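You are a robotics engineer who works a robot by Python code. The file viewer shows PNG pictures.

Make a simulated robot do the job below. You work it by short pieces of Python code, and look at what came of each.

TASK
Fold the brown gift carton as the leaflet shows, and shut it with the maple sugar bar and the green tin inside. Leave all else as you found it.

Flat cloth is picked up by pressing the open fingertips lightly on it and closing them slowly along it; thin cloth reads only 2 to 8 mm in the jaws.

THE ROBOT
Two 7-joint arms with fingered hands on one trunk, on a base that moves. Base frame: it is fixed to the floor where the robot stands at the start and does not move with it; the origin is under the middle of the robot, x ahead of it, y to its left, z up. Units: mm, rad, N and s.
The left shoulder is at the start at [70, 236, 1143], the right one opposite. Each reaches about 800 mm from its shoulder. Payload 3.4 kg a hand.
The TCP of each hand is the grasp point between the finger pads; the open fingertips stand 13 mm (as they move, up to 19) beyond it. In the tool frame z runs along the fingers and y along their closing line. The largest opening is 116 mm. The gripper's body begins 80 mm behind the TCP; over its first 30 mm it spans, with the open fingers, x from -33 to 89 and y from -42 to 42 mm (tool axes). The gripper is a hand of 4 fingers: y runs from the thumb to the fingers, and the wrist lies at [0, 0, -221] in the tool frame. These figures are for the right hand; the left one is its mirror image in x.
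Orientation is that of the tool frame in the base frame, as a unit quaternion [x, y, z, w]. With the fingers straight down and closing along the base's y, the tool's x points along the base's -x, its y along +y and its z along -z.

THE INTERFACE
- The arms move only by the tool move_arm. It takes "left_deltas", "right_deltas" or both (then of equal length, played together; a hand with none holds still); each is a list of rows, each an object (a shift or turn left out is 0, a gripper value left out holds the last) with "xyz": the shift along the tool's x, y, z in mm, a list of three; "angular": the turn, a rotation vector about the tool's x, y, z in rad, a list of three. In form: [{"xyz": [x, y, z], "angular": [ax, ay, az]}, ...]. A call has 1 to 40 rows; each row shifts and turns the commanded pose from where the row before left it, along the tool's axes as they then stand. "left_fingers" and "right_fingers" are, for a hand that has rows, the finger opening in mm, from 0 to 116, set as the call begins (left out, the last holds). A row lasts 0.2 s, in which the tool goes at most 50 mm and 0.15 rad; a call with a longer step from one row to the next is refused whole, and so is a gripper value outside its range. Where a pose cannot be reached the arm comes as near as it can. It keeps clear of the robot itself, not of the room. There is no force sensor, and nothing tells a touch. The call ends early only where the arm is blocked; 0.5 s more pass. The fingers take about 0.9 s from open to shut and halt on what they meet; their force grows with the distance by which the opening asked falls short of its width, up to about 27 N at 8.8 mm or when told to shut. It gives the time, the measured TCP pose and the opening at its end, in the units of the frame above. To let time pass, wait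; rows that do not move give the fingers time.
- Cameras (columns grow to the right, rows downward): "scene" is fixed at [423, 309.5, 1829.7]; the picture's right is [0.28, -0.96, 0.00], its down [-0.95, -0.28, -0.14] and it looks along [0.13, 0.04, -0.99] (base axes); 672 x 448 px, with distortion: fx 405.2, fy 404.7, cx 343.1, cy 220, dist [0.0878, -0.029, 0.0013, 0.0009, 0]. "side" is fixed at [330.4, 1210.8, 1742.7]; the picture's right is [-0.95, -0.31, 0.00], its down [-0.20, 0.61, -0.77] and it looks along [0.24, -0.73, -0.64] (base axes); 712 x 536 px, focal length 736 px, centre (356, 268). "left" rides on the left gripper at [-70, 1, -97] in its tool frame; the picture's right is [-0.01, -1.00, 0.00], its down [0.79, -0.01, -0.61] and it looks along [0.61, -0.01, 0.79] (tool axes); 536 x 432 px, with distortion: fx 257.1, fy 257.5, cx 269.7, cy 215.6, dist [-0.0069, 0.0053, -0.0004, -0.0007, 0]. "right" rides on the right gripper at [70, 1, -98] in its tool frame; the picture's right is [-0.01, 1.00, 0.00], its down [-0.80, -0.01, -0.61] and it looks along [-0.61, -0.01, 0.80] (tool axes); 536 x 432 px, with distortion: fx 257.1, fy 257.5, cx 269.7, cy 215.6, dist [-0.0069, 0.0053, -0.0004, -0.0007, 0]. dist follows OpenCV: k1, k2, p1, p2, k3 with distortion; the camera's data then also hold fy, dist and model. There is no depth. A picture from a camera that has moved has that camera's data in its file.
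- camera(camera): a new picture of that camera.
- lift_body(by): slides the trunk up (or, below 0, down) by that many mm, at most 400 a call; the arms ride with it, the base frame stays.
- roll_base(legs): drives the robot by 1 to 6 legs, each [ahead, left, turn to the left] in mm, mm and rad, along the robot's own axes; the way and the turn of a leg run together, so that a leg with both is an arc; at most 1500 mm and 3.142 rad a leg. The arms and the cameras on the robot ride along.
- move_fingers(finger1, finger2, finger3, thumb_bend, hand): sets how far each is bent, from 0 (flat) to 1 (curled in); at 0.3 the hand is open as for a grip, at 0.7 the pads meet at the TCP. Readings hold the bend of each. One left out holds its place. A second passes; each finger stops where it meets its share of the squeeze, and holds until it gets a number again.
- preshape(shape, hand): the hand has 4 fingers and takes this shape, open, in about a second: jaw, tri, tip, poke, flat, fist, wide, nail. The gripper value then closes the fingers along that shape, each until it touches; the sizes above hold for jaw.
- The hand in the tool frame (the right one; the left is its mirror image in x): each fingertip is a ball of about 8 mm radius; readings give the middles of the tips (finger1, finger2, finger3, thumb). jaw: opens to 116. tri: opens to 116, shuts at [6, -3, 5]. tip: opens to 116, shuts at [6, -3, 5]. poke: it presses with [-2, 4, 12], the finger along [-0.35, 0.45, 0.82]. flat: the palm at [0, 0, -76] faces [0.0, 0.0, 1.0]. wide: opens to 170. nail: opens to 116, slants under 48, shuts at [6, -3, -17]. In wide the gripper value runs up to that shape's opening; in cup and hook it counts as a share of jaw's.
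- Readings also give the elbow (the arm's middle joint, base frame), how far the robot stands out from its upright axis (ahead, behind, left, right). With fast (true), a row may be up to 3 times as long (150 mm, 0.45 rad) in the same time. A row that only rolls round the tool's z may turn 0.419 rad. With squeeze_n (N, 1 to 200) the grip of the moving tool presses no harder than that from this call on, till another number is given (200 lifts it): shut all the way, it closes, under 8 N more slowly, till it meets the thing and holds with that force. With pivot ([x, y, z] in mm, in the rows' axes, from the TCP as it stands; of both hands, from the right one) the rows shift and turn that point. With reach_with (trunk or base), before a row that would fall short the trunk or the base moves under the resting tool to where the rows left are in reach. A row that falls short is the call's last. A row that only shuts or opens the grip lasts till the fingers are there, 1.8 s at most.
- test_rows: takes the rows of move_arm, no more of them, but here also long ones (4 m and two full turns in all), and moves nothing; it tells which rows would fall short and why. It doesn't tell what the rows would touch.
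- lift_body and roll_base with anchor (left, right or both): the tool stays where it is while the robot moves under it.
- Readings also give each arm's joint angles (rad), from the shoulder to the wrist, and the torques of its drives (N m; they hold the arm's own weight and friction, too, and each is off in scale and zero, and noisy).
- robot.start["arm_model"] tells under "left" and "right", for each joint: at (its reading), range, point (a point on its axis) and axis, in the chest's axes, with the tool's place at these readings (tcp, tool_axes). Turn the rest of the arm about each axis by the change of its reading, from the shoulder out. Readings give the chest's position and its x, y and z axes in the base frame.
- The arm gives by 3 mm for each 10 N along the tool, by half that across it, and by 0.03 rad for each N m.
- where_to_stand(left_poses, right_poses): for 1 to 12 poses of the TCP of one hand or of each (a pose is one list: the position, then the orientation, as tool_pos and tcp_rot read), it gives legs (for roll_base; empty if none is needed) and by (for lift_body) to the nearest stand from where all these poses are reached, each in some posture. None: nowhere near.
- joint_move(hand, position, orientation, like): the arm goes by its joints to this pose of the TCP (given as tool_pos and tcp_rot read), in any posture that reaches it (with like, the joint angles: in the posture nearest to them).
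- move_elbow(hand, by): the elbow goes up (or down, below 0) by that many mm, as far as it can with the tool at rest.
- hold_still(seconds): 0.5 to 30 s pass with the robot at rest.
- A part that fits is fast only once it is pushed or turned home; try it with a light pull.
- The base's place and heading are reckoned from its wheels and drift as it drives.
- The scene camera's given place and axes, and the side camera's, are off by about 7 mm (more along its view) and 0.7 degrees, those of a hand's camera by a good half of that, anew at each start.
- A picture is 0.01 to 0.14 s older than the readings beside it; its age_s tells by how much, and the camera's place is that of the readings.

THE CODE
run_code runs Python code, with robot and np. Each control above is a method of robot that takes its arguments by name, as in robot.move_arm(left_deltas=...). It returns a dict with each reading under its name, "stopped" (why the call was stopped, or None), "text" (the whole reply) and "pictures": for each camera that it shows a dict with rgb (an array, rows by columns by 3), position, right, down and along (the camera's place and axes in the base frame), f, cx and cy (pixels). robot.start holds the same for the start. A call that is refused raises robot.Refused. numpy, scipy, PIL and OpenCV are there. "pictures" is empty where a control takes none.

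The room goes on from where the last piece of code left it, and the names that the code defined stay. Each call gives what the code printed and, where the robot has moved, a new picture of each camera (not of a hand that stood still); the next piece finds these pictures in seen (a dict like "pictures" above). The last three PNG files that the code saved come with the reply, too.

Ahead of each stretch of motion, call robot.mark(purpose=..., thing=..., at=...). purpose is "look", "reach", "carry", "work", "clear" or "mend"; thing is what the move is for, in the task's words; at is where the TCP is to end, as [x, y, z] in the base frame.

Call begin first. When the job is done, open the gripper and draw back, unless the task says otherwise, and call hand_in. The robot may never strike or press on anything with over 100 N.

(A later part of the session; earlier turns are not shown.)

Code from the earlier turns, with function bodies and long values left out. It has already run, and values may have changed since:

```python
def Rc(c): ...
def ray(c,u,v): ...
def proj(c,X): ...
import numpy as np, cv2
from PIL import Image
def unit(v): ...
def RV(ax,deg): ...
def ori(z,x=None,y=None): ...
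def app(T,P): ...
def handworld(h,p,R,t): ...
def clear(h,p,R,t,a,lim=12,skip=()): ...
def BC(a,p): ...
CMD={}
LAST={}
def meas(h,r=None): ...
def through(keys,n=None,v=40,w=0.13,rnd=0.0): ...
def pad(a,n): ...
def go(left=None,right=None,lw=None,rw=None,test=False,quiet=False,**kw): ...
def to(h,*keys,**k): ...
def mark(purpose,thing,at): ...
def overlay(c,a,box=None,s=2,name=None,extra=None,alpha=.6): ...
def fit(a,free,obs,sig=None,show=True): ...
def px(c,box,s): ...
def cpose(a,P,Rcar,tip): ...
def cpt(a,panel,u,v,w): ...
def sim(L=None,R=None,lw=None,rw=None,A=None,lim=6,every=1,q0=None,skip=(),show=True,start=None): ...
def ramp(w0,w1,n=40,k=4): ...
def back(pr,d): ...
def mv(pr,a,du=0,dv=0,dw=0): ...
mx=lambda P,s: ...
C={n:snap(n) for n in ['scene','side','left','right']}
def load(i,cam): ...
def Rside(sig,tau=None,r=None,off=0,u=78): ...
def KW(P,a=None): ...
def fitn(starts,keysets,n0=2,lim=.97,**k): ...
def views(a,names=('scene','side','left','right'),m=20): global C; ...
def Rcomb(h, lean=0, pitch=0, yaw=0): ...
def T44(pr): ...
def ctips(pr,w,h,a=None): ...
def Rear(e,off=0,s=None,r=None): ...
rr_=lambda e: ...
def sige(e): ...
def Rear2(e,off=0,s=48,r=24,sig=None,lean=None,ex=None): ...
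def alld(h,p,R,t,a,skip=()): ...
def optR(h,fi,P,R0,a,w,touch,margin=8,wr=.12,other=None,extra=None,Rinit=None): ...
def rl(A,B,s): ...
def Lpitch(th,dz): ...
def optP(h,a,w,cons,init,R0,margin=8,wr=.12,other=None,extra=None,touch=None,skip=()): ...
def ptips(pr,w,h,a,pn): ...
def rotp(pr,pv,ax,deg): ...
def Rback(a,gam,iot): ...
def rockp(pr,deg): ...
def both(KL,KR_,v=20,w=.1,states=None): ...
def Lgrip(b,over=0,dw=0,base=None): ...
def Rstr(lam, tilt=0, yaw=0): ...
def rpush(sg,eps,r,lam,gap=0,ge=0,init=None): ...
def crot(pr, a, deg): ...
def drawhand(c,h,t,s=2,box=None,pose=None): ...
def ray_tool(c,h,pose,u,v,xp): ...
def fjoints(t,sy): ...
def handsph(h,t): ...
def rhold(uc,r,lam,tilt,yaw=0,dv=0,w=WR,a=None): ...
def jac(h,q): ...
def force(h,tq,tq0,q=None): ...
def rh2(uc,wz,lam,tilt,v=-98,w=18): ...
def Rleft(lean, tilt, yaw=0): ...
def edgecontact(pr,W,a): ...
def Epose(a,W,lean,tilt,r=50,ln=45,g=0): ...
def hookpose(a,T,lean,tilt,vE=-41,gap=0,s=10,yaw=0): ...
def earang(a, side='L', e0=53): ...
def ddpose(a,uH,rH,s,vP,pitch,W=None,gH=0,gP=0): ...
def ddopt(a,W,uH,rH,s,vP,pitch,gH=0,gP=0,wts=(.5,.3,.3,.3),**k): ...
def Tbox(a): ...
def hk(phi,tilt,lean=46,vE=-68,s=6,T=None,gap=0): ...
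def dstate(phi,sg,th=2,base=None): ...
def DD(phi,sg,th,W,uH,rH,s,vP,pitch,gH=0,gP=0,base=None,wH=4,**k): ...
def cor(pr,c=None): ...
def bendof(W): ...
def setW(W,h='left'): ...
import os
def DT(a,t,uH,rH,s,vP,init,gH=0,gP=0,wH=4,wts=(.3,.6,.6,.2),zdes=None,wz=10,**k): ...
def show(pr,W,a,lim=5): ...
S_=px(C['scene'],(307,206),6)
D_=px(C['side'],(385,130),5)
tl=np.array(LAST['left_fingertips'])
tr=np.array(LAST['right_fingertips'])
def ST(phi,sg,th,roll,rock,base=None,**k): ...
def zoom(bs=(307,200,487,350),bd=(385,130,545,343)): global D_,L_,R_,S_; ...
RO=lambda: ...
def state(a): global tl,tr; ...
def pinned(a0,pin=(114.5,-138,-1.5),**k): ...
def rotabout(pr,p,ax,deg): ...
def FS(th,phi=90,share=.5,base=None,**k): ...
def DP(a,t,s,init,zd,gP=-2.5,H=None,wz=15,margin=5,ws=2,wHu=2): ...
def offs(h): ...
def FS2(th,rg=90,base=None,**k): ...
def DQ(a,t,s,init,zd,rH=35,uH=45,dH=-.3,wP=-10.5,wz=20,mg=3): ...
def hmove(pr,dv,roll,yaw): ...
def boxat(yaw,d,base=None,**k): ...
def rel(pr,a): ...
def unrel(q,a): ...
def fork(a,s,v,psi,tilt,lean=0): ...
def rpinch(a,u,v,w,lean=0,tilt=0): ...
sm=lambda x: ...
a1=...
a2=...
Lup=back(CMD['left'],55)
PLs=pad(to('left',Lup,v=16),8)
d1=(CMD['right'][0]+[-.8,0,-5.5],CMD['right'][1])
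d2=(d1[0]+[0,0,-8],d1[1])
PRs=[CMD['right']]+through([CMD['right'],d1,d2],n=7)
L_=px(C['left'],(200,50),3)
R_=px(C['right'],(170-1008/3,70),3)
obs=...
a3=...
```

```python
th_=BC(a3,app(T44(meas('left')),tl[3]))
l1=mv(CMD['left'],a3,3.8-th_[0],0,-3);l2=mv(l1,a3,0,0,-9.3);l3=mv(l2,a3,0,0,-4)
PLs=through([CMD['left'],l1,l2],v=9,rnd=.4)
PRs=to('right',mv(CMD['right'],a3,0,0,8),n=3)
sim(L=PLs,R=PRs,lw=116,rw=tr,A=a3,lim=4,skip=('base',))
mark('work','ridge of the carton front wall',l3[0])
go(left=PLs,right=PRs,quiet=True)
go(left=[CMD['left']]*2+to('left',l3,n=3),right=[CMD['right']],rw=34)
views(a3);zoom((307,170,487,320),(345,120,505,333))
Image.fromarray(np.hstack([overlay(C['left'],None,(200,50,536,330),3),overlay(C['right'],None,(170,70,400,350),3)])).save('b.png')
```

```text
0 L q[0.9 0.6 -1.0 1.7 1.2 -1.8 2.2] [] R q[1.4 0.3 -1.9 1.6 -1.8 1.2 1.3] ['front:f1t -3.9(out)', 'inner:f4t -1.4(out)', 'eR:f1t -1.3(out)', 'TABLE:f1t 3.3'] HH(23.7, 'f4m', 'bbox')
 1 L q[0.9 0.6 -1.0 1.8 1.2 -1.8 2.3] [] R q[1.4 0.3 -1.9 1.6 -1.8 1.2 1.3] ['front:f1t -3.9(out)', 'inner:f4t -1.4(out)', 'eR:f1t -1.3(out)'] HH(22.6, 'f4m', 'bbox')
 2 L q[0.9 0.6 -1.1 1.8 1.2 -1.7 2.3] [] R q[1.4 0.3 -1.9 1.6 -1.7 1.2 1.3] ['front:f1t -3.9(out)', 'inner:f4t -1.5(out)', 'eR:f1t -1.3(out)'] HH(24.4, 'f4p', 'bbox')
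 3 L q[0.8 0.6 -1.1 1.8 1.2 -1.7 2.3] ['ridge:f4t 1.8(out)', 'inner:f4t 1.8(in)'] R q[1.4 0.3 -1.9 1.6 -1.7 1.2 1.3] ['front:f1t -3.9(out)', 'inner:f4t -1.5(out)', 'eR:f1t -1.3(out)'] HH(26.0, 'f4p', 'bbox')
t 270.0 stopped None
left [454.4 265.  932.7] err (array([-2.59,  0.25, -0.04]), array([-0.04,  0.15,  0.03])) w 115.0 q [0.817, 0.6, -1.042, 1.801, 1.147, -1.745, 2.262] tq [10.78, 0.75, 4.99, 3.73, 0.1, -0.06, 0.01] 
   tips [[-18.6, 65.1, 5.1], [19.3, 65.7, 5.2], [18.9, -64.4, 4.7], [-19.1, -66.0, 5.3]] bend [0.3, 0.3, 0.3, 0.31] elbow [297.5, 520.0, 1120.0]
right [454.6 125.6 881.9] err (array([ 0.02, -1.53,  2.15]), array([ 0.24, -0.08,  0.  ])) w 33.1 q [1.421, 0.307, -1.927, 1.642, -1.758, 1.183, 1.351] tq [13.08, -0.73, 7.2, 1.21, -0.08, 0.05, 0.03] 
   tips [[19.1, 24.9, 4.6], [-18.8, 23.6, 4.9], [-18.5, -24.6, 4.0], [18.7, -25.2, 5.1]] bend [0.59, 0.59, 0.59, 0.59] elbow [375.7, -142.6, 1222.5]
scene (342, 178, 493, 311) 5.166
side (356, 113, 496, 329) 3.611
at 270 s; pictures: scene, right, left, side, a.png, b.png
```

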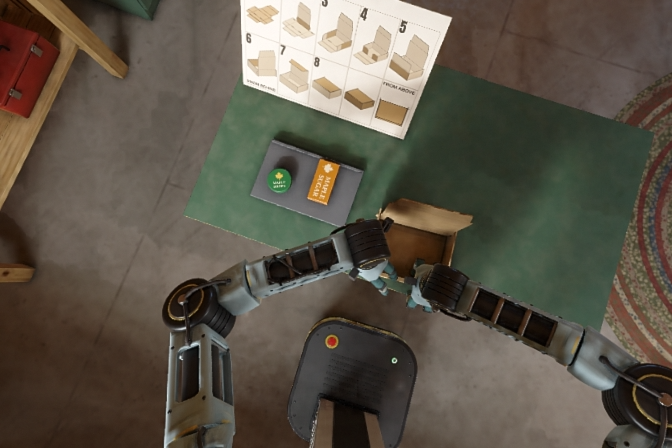

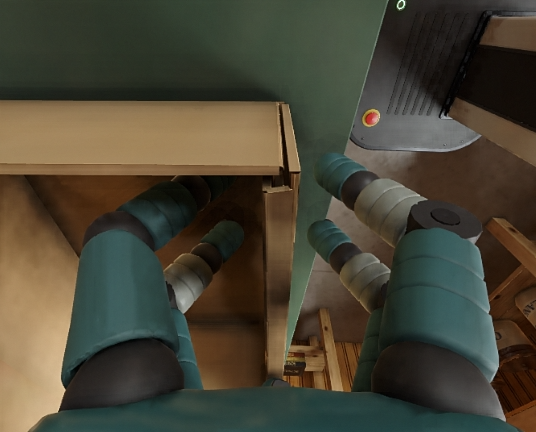

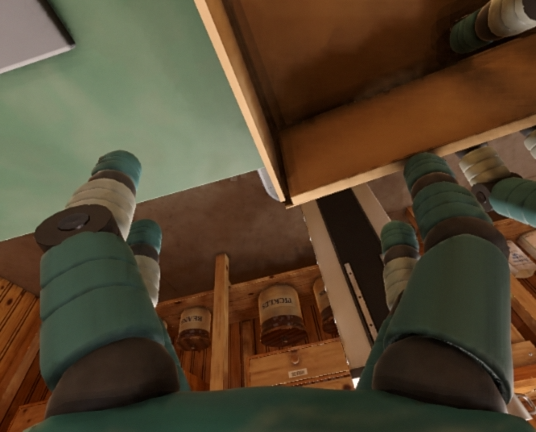

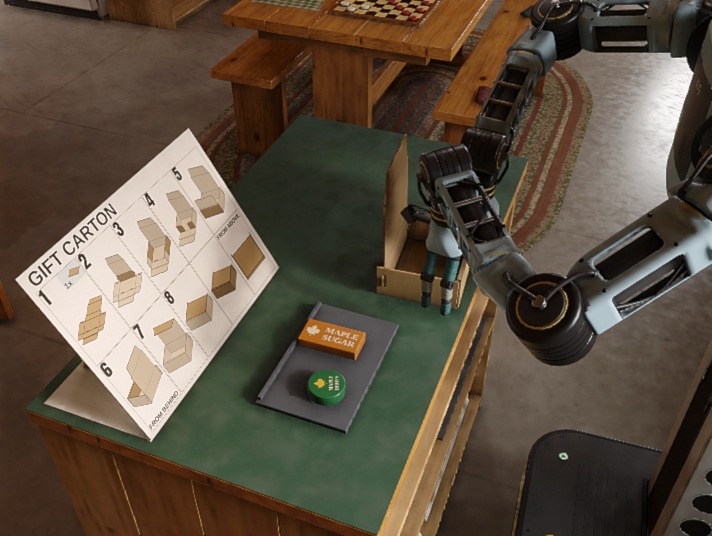

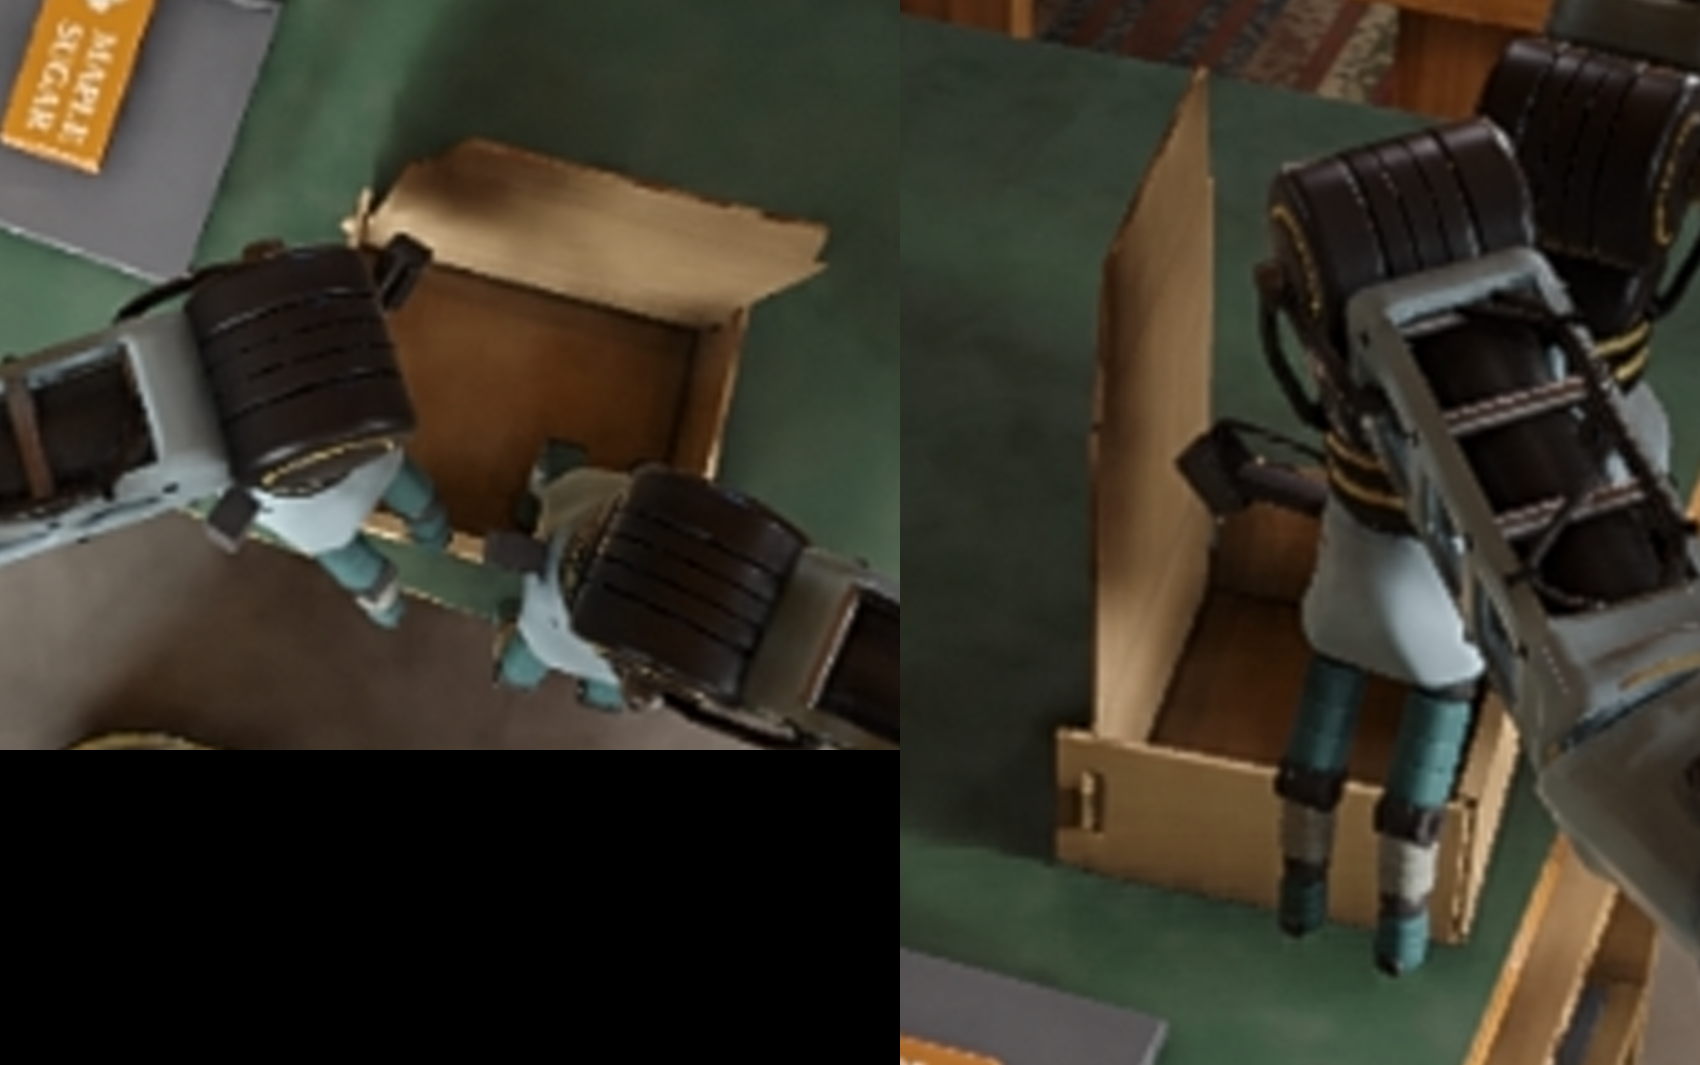

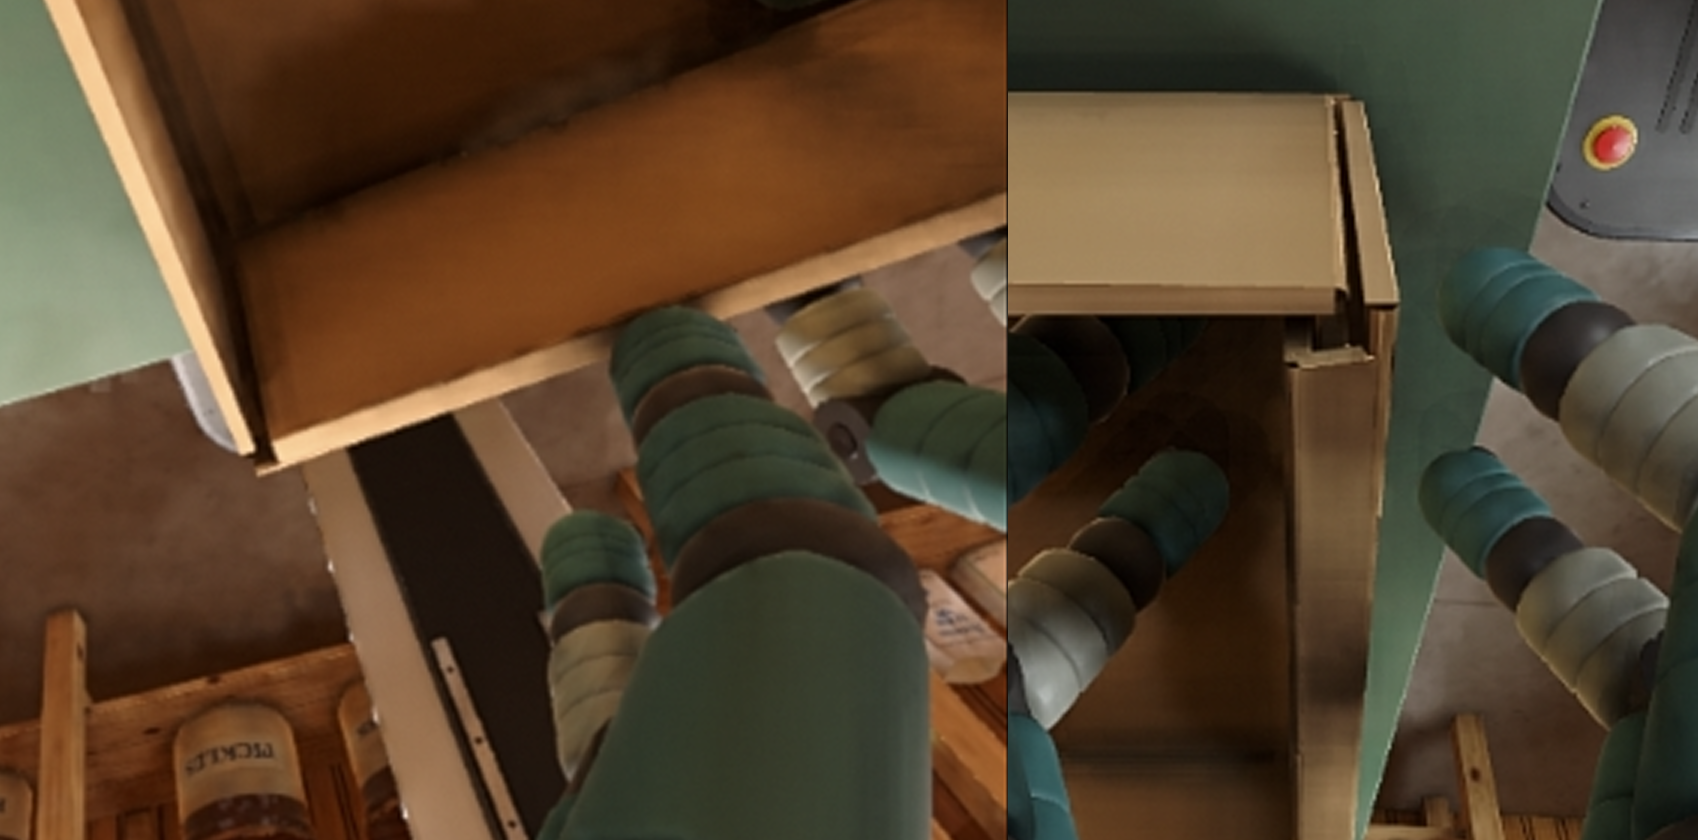

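```python
L2t=np.array(LAST['left_joint torques'])
l4=mv(CMD['left'],a3,2.5,0,-1.5);l5=mv(l4,a3,0,0,-5)
mark('work','ridge of the carton front wall',l5[0])
go(left=through([CMD['left'],l4,l5],n=4))
print(force('left',LAST['left_joint torques'],L2t))
views(a3);os.remove('a.png')
Image.fromarray(np.hstack([overlay(C['left'],None,(200,50,536,330),3),overlay(C['right'],None,(170,70,400,350),3)])).save('b.png')
```

```text
t 271.5 stopped None
left [457.6 265.4 929.3] err (array([-1.83,  0.51,  3.08]), array([-1.32,  0.12,  0.01])) w 115.8 q [0.806, 0.604, -1.035, 1.782, 1.148, -1.719, 2.234] tq [7.77, 1.41, 2.72, 2.74, -0.34, -0.03, 0.16] 
   tips [[-18.6, 65.1, 5.1], [19.3, 65.7, 5.2], [18.9, -64.4, 4.7], [-18.0, -67.9, 3.6]] bend [0.3, 0.3, 0.3, 0.22] elbow [294.1, 519.8, 1120.3]
right [453.4 127.6 882. ] err (array([-1.18,  0.47,  2.25]), array([ 0.24, -0.08,  0.  ])) w 33.1 q [1.421, 0.309, -1.925, 1.641, -1.756, 1.183, 1.347] tq [13.22, -1.18, 7.25, 1.21, -0.06, 0.06, 0.03] 
   tips [[19.1, 24.9, 4.6], [-18.8, 23.6, 4.9], [-18.5, -24.6, 4.0], [18.7, -25.2, 5.1]] bend [0.59, 0.59, 0.59, 0.59] elbow [374.8, -144.9, 1224.0]
(array([-0.6, -0.4, -8.3]), array([ 131., -211.,  147.]), array([-0.1,  0.1, -0. ,  0.3, -0. , -0. ,  0. ]))
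scene (342, 178, 493, 311) 5.166
side (356, 113, 496, 329) 3.611
at 271 s; pictures: scene, left, side, b.png
```

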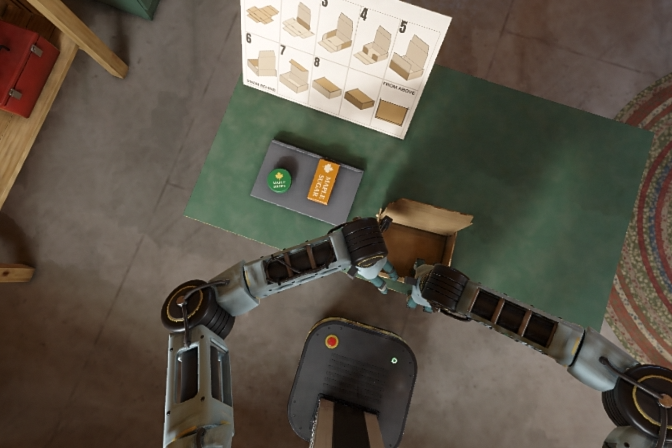

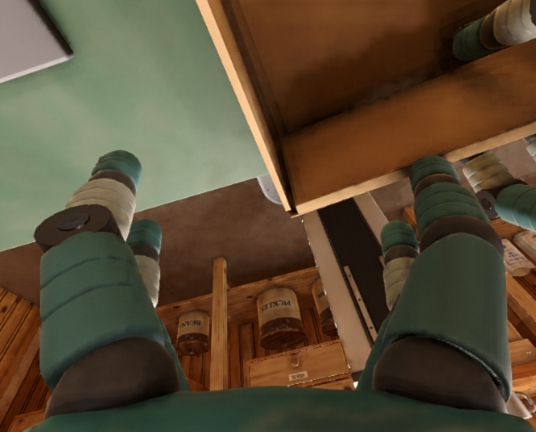

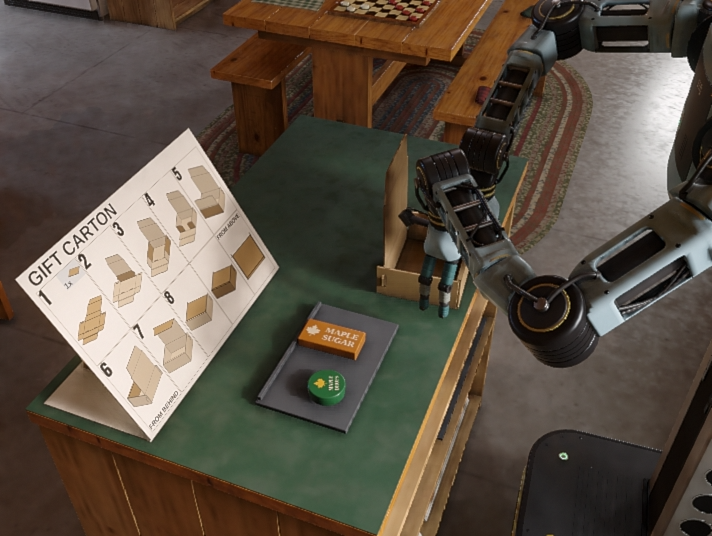

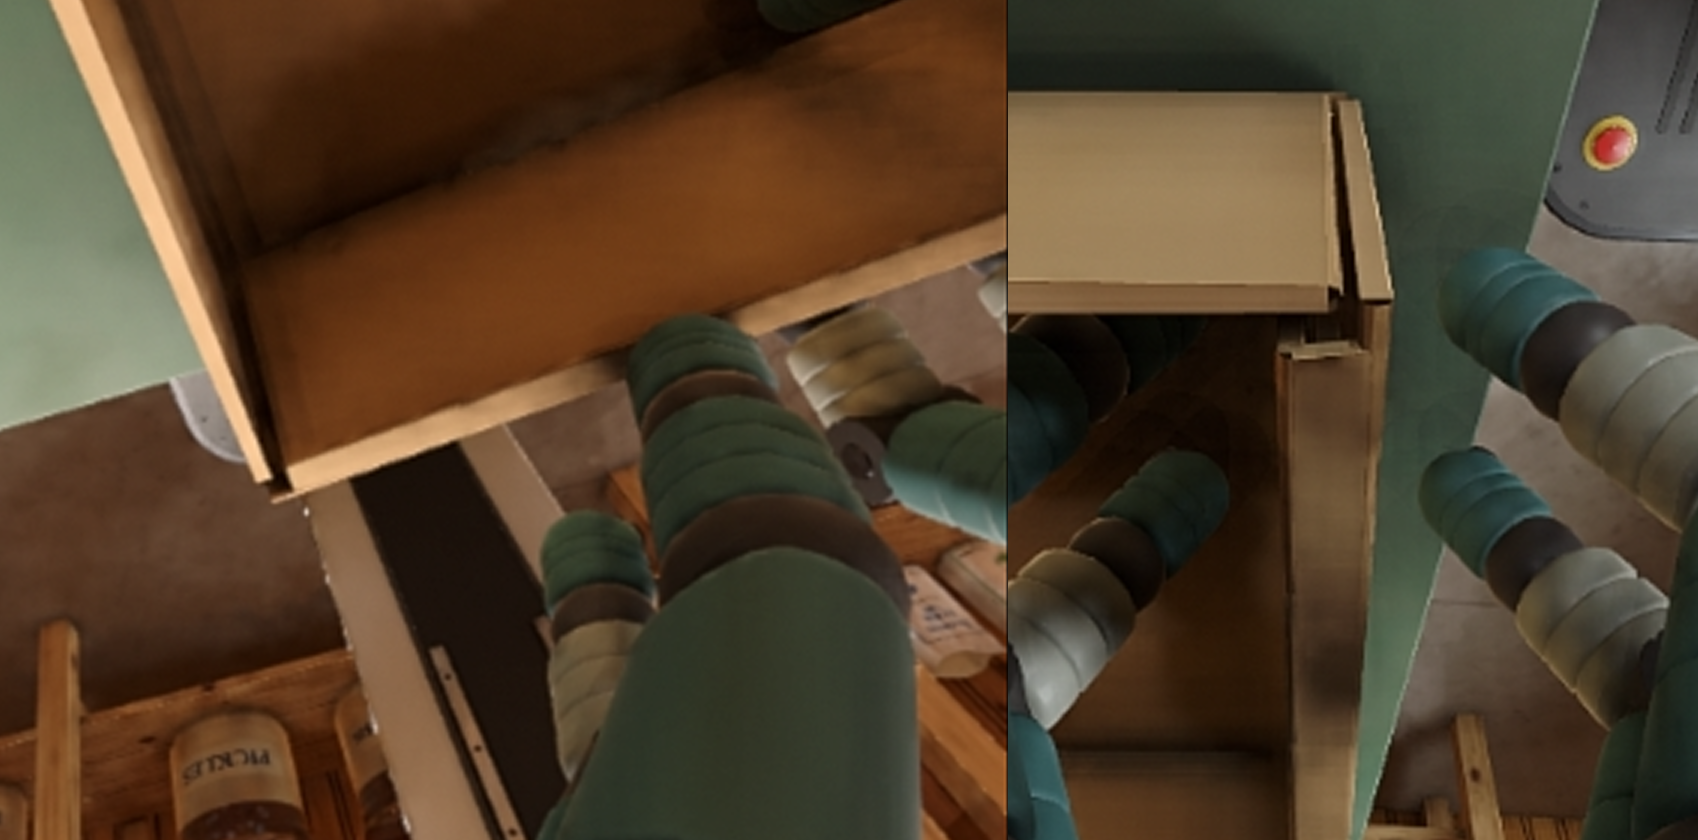

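```python
l6=mv(CMD['left'],a3,0,0,-5)
mark('work','ridge of the carton front wall',l6[0])
go(left=to('left',l6,n=3))
print(force('left',LAST['left_joint torques'],L2t))
views(a3);os.remove('a.png')
Image.fromarray(np.hstack([overlay(C['left'],None,(200,50,536,330),3),overlay(C['right'],None,(230,130,335,235),8)])).save('b.png')
```

```text
t 272.6 stopped None
left [457.9 266.  928.1] err (array([-1.49,  1.05,  6.88]), array([-2.07, -0.01, -0.41])) w 116.0 q [0.801, 0.606, -1.031, 1.777, 1.152, -1.705, 2.22] tq [6.04, 2.04, 1.06, 1.54, -0.95, -0.11, 0.28] 
   tips [[-18.6, 65.1, 5.1], [19.3, 65.7, 5.2], [18.9, -64.4, 4.7], [-18.0, -67.9, 3.6]] bend [0.3, 0.3, 0.3, 0.29] elbow [291.2, 519.9, 1118.6]
right [453.1 127.6 882.2] err (array([-1.48,  0.47,  2.45]), array([ 0.24, -0.08,  0.  ])) w 33.1 q [1.421, 0.309, -1.925, 1.639, -1.754, 1.183, 1.344] tq [13.13, -0.8, 7.39, 1.25, -0.1, 0.06, 0.03] 
   tips [[19.1, 24.9, 4.6], [-18.8, 23.6, 4.9], [-18.5, -24.6, 4.0], [18.7, -25.2, 5.1]] bend [0.59, 0.59, 0.59, 0.59] elbow [373.7, -144.8, 1224.6]
(array([  0.1,  -0.4, -14.5]), array([ 347., -294.,  246.]), array([-0.1, -0.1, -0.2,  0.4, -0.1, -0. ,  0. ]))
scene (342, 178, 493, 311) 5.166
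side (356, 113, 496, 329) 3.611
at 273 s; pictures: scene, side, b.png
```

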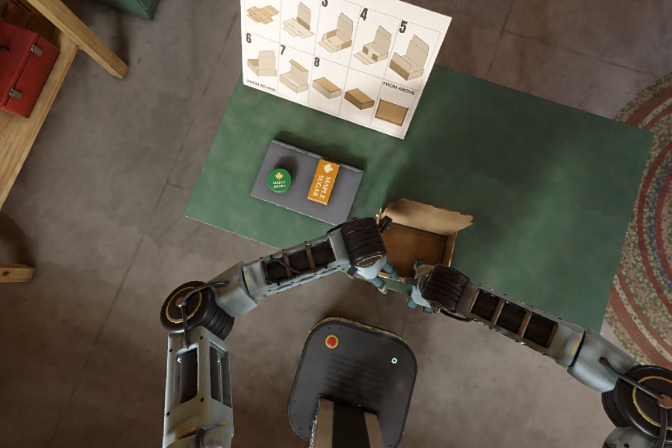

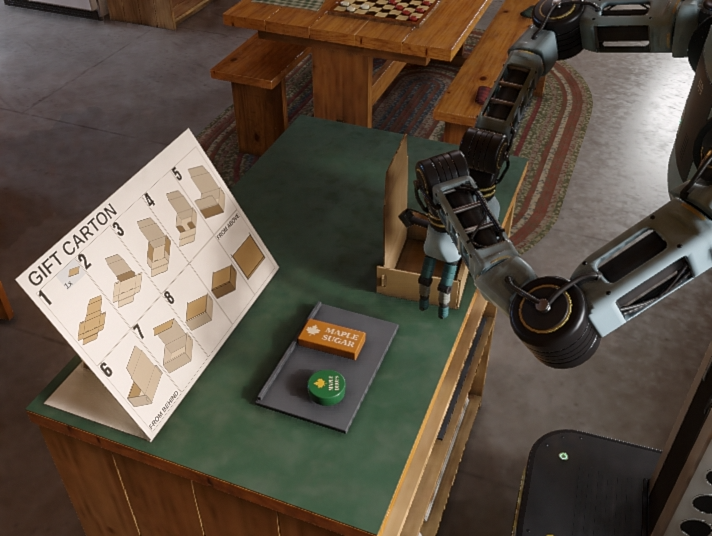

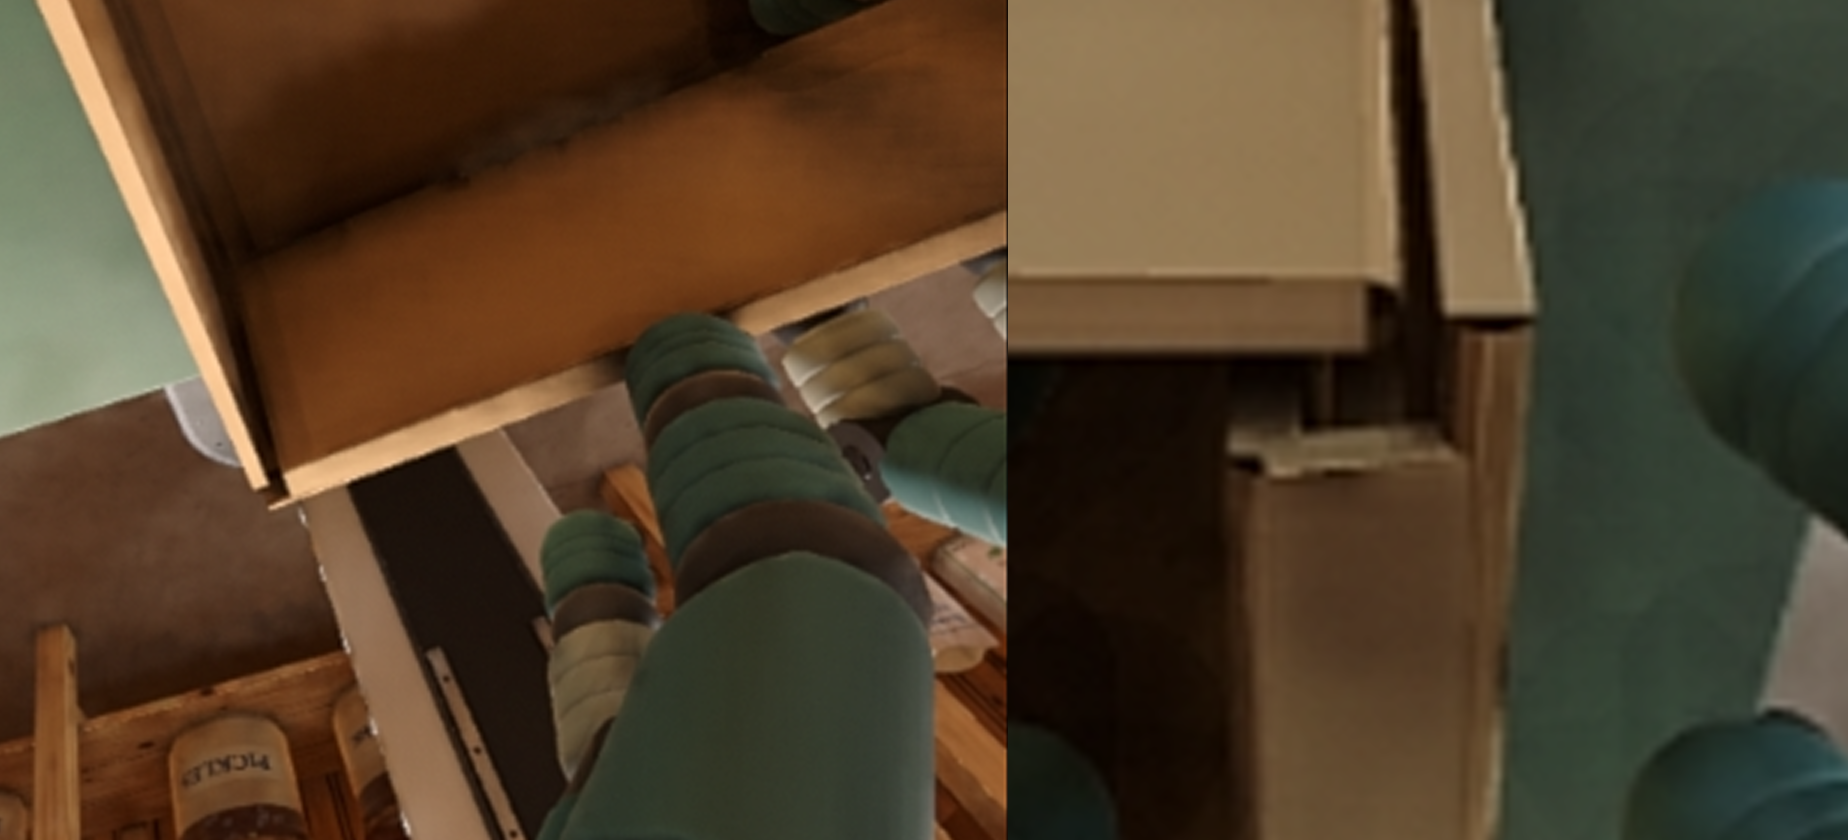

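```python
a4={**a3,'ridge':84,'inner':97,'front':88.7,'rock':0,'roll':0,'z':861.5}
def Rdown(yaw,tilt=0,lean=0):
    """z down; y turned by yaw (deg, CCW) from +v; tilt: top toward +u"""
    return RV((1,0,0),lean)@RV((0,1,0),tilt)@RV((0,0,1),yaw)@ori((0,0,-1),y=(0,1,0))
for u,v,tilt in [(62,-18,0),(62,-20,-3),(66,-18,-3)]:
    pr=cpose(a4,(u,v,11.5),Rdown(180,tilt),(0,0,5));print('bar',u,v,tilt,clear('left',*pr,51,a4,9),clear('left',*pr,60,a4,6,skip=('base',)))
for u,v,w,yaw in [(69.5,48,14,-90),(69.5,48,16,-90),(70.5,48,16,-90)]:
    pr=cpose(a4,(u,v,w),Rdown(yaw),(0,0,5));print('tin',u,v,w,clear('left',*pr,45,a4,6),clear('left',*pr,52,a4,6))
# finger outline from the right camera at opening 33
print(tr, LAST['right_fingertips'])
c=C['right'];pR=meas('right')
def ontool(c,pr,uv,x):
    d=ray(c,uv) if 'ray' in globals() else None
    return d
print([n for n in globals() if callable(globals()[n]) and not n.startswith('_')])
```

```text
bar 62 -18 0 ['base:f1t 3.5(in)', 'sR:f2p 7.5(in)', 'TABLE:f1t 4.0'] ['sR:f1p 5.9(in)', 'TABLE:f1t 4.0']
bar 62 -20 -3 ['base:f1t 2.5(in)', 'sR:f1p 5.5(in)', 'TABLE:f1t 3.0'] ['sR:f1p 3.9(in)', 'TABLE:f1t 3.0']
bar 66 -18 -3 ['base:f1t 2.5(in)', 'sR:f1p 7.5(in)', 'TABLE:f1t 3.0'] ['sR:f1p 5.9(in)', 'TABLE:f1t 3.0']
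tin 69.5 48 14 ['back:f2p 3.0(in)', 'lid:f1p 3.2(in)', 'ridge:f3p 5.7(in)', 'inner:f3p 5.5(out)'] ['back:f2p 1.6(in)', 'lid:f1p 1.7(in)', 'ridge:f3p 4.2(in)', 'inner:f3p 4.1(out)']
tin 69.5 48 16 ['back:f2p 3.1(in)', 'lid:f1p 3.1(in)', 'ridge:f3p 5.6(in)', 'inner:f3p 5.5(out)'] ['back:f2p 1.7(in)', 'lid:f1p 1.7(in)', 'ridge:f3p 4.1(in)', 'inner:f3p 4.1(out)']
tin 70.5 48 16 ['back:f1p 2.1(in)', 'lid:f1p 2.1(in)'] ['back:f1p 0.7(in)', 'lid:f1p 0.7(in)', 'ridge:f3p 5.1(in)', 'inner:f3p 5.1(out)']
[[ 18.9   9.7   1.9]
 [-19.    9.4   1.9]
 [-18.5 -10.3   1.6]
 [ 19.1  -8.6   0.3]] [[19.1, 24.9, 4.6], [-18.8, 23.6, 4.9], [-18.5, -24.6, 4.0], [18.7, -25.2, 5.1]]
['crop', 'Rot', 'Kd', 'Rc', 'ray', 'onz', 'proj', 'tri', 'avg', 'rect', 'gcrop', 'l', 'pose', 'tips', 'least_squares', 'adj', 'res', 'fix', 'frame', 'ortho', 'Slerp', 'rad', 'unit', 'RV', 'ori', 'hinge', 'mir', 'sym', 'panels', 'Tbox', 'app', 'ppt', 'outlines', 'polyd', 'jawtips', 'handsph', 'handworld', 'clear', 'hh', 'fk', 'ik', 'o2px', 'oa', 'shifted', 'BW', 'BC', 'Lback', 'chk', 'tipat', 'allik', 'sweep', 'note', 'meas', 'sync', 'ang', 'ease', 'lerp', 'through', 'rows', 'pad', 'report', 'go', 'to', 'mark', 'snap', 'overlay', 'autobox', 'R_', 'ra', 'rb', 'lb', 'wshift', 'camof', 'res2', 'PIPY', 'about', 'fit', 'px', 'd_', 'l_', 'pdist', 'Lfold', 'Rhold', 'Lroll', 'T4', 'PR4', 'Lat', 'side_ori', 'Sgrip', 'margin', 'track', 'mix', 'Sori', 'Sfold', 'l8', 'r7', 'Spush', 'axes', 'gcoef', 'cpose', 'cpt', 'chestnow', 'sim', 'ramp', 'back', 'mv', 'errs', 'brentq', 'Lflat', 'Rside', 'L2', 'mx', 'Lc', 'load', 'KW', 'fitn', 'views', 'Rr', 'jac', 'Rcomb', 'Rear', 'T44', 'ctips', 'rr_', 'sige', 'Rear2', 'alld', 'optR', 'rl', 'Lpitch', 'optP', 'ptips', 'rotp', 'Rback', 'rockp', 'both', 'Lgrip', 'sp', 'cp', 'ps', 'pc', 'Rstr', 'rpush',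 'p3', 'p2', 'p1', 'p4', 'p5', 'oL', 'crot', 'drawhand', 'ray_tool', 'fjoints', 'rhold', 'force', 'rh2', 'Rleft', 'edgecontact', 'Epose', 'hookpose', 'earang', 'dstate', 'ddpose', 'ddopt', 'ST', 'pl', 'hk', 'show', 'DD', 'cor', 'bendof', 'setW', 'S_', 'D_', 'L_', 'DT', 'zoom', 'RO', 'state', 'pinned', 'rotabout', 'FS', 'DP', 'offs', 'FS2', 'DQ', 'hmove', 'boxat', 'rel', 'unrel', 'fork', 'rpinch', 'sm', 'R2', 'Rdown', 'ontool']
at 273 s; pictures: none, as the robot has not moved
```

```python
tr=np.array(LAST['right_fingertips']);c=C['right'];im=overlay(c,None,None,2).copy()
S,N=handworld('right',*meas('right'),tr)
for s,nm in zip(S[:84],N[:84]):
    Y=(s[:3]-c['position']);d=np.linalg.norm(Y);e1=unit(np.cross(Y,[0,0.3,1]));e2=np.cross(Y/d,e1)
    if nm[:2] in('f1','f4'):
        t=np.linspace(0,2*np.pi,30)[:,None];X=s[:3]+s[3]*(np.cos(t)*e1+np.sin(t)*e2)
        if ((X-c['position'])@Rc(c).T)[:,2].min()>10: cv2.polylines(im,[np.int32(proj(c,X)*2)],True,(255,255,0),1)
Image.fromarray(im).save('a.png')
barc=np.array([627.4,409.,877.5]);Rbar=RV((0,0,1),-3)
gb=(barc+Rbar@[-11,0,0]+[0,0,2+5],Rbar@Rdown(180))   # tips 2 mm above the bar's middle
hov=(gb[0]+[0,0,55],gb[1])
c0=CMD['left'];k1=(c0[0]+[0,3,28],c0[1])
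k2=(np.array([520,335,985.]),RV((0,0,1),-45)@c0[1]);k3=(np.array([590,395,975.]),Rdown(-125))
PLs=through([c0,k1,k2,k3,hov],v=35,w=.148,rnd=1)
c1=CMD['right'];park=mv(c1,a4,-55,-105,100)
PRs=through([c1,mv(c1,a4,0,0,62),park],v=25,rnd=1)
sim(L=PLs,R=PRs,lw=ramp(116,76),rw=33,A=a4,lim=10);
r=go(left=PLs,right=PRs,test=True)
```

```text
0 L q[0.8 0.6 -1.0 1.8 1.1 -1.7 2.2] ['eL:f4t 6.0(in)', 'front:f4t 2.8(in)', 'ridge:f4t -3.0(out)', 'inner:f4t -3.0(out)'] R q[1.4 0.3 -1.9 1.6 -1.7 1.2 1.3] [] HH(33.0, 'f4p', 'bbox')
 1 L q[0.8 0.6 -1.0 1.8 1.2 -1.8 2.2] ['ridge:f4t 9.3(out)', 'inner:f4t 9.3(out)'] R q[1.5 0.3 -1.9 1.7 -1.7 1.2 1.3] ['front:f1t 9.9(out)']
 2 L q[0.9 0.6 -1.1 1.8 1.2 -1.8 2.2] [] R q[1.5 0.4 -1.9 1.7 -1.7 1.3 1.3] []
 3 L q[0.9 0.6 -1.1 1.7 1.2 -1.8 2.1] [] R q[1.5 0.4 -1.9 1.8 -1.7 1.3 1.4] []
 4 L q[1.0 0.6 -1.1 1.7 1.3 -1.8 1.9] [] R q[1.6 0.5 -1.9 1.9 -1.7 1.3 1.4] []
 5 L q[1.1 0.6 -1.2 1.7 1.3 -1.8 1.7] ['lid:cam 7.4(in)', 'tuck:cam 6.6(in)'] R q[1.6 0.6 -1.9 2.0 -1.7 1.3 1.4] []
 6 L q[1.1 0.7 -1.2 1.6 1.3 -1.8 1.5] ['lid:cam 5.0(in)', 'tuck:cam 5.6(in)'] R q[1.6 0.7 -1.9 2.1 -1.7 1.3 1.4] []
 7 L q[1.2 0.7 -1.3 1.6 1.3 -1.8 1.4] ['lid:cam 6.8(in)', 'tuck:cam 6.6(in)'] R q[1.6 0.8 -1.9 2.1 -1.7 1.3 1.3] []
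 8 L q[1.2 0.7 -1.3 1.5 1.3 -1.7 1.2] ['tuck:cam 9.7(in)'] R q[1.6 0.8 -1.9 2.2 -1.7 1.3 1.3] []
 9 L q[1.2 0.7 -1.3 1.5 1.3 -1.7 1.0] [] R q[1.6 0.8 -1.9 2.2 -1.7 1.3 1.3] []
10 L q[1.2 0.7 -1.3 1.5 1.3 -1.7 0.8] [] R q[1.6 0.8 -1.9 2.2 -1.7 1.3 1.3] []
11 L q[1.2 0.7 -1.3 1.5 1.3 -1.7 0.7] [] R q[1.6 0.8 -1.9 2.2 -1.7 1.3 1.3] []
12 L q[1.2 0.7 -1.3 1.4 1.3 -1.6 0.5] [] R q[1.6 0.8 -1.9 2.2 -1.7 1.3 1.3] []
13 L q[1.2 0.7 -1.3 1.4 1.3 -1.6 0.3] [] R q[1.6 0.8 -1.9 2.2 -1.7 1.3 1.3] []
14 L q[1.2 0.7 -1.3 1.4 1.3 -1.6 0.1] [] R q[1.6 0.8 -1.9 2.2 -1.7 1.3 1.3] []
15 L q[1.2 0.7 -1.3 1.3 1.3 -1.6 -0.0] [] R q[1.6 0.8 -1.9 2.2 -1.7 1.3 1.3] []
16 L q[1.2 0.7 -1.3 1.3 1.3 -1.5 -0.2] [] R q[1.6 0.8 -1.9 2.2 -1.7 1.3 1.3] []
17 L q[1.2 0.7 -1.3 1.3 1.3 -1.5 -0.4] [] R q[1.6 0.8 -1.9 2.2 -1.7 1.3 1.3] []
18 L q[1.2 0.7 -1.3 1.3 1.3 -1.5 -0.5] [] R q[1.6 0.8 -1.9 2.2 -1.7 1.3 1.3] []
19 L q[1.2 0.7 -1.3 1.2 1.3 -1.5 -0.7] [] R q[1.6 0.8 -1.9 2.2 -1.7 1.3 1.3] []
20 L q[1.2 0.7 -1.4 1.2 1.3 -1.5 -0.8] [] R q[1.6 0.8 -1.9 2.2 -1.7 1.3 1.3] []
21 L q[1.2 0.6 -1.4 1.2 1.3 -1.5 -1.0] [] R q[1.6 0.8 -1.9 2.2 -1.7 1.3 1.3] []
22 L q[1.2 0.6 -1.4 1.1 1.3 -1.5 -1.0] [] R q[1.6 0.8 -1.9 2.2 -1.7 1.3 1.3] []
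23 L q[1.2 0.6 -1.4 1.1 1.3 -1.5 -1.1] [] R q[1.6 0.8 -1.9 2.2 -1.7 1.3 1.3] []
24 L q[1.2 0.6 -1.4 1.1 1.3 -1.5 -1.1] [] R q[1.6 0.8 -1.9 2.2 -1.7 1.3 1.3] []
25 rows: every row is in reach
left fingertips at the last pose, as now bent (base frame): [[593.0, 346.0, 934.0], [631.0, 343.0, 934.0], [638.0, 473.0, 934.0], [601.0, 478.0, 935.0]]
right fingertips at the last pose, as now bent (base frame): [[378.0, 0.0, 976.0], [378.0, 38.0, 977.0], [426.0, 41.0, 977.0], [428.0, 3.0, 976.0]]
at 273 s; pictures: scene, side, a.png
```

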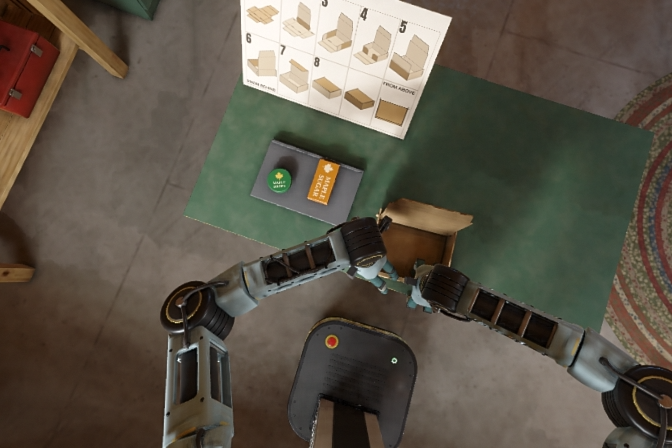

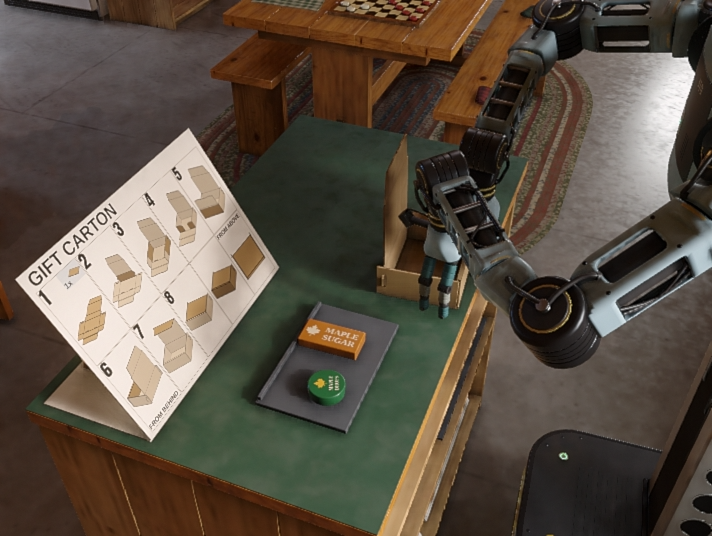

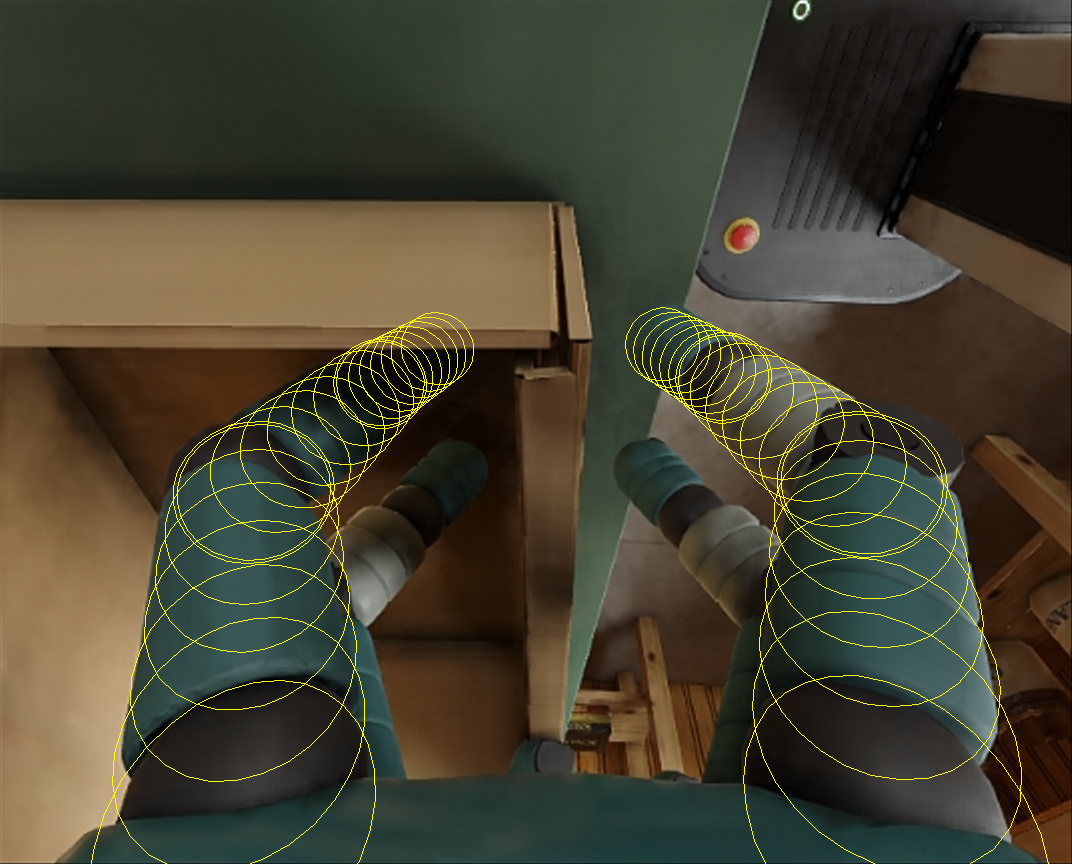

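```python
k2=(np.array([505,350,985.]),RV((0,0,1),-45)@c0[1]);k3=(np.array([585,405,975.]),Rdown(-125))
PLs=through([c0,k1,k2,k3,hov],v=35,w=.148,rnd=1)
sim(L=PLs[:12],R=PRs,lw=116,rw=33,A=a4,lim=14,every=2);
mark('reach','maple sugar bar',PLs[-1][0])
go(left=PLs,right=PRs,lw=76)
views(a4);zoom((307,170,487,320),(345,120,505,333))
bc=[barc+Rbar@[sx*48.5,sy*25.5,9.5] for sx in(-1,1) for sy in(-1,1)]+[[600.6,510.4,889.4]]
Image.fromarray(np.hstack([overlay(C['left'],a4,None,1.6,extra=np.array(bc)),overlay(C['right'],a4,None,1.6)])).save('b.png')
```

```text
0 L q[0.8 0.6 -1.0 1.8 1.1 -1.7 2.2] ['eL:f4t 6.9(in)', 'front:f4t 2.2(in)', 'ridge:f4t -3.2(out)', 'inner:f4t -3.2(out)'] R q[1.4 0.3 -1.9 1.6 -1.7 1.2 1.3] ['front:f1t 10.3(out)', 'inner:f3t 13.6(out)', 'sR:f4p 12.8(in)', 'eR:f1t 13.4(out)']
 2 L q[0.9 0.6 -1.1 1.8 1.2 -1.8 2.2] [] R q[1.5 0.4 -1.9 1.7 -1.7 1.3 1.3] ['front:f1t 11.4(out)', 'ridge:f1t 11.4(out)', 'inner:f3t 12.6(out)', 'sR:f4t 12.3(in)']
 4 L q[1.0 0.7 -1.1 1.7 1.3 -1.8 1.9] [] R q[1.6 0.5 -1.9 1.9 -1.7 1.3 1.4] []
 6 L q[1.1 0.7 -1.2 1.7 1.3 -1.8 1.6] [] R q[1.6 0.7 -1.9 2.1 -1.7 1.3 1.4] []
 8 L q[1.2 0.7 -1.2 1.6 1.3 -1.8 1.2] [] R q[1.6 0.8 -1.9 2.2 -1.7 1.3 1.3] []
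10 L q[1.2 0.7 -1.3 1.6 1.3 -1.7 0.9] [] R q[1.6 0.8 -1.9 2.2 -1.7 1.3 1.3] []
11 L q[1.2 0.7 -1.3 1.5 1.3 -1.7 0.7] [] R q[1.6 0.8 -1.9 2.2 -1.7 1.3 1.3] []
t 278.0 stopped None
left [615.2 411.  937.7] err (array([-1.22,  1.42, -1.8 ]), array([ 0.23, -0.01,  0.02])) w 77.0 q [1.159, 0.637, -1.236, 1.164, 1.234, -1.511, -1.141] tq [14.05, 1.83, 5.17, 3.13, 0.0, -0.08, 0.01] 
   tips [[-19.2, 46.4, 5.5], [18.5, 46.6, 4.2], [19.0, -46.1, 4.9], [-19.4, -45.6, 5.1]] bend [0.44, 0.44, 0.44, 0.44] elbow [331.3, 524.6, 1190.4]
right [402.9  21.5 982.2] err (array([0.41, 0.84, 2.45]), array([ 0.24, -0.08,  0.  ])) w 33.1 q [1.649, 0.796, -1.895, 2.196, -1.686, 1.319, 1.358] tq [10.71, -0.35, 6.93, 0.89, -0.06, 0.07, 0.04] 
   tips [[19.1, 24.9, 4.6], [-18.8, 23.6, 4.9], [-18.5, -24.6, 4.0], [18.7, -25.2, 5.1]] bend [0.58, 0.59, 0.59, 0.59] elbow [319.6, -265.1, 1284.1]
scene (342, 178, 491, 312) 5.235
side (356, 113, 497, 330) 3.594
at 278 s; pictures: scene, right, left, side, a.png, b.png
```

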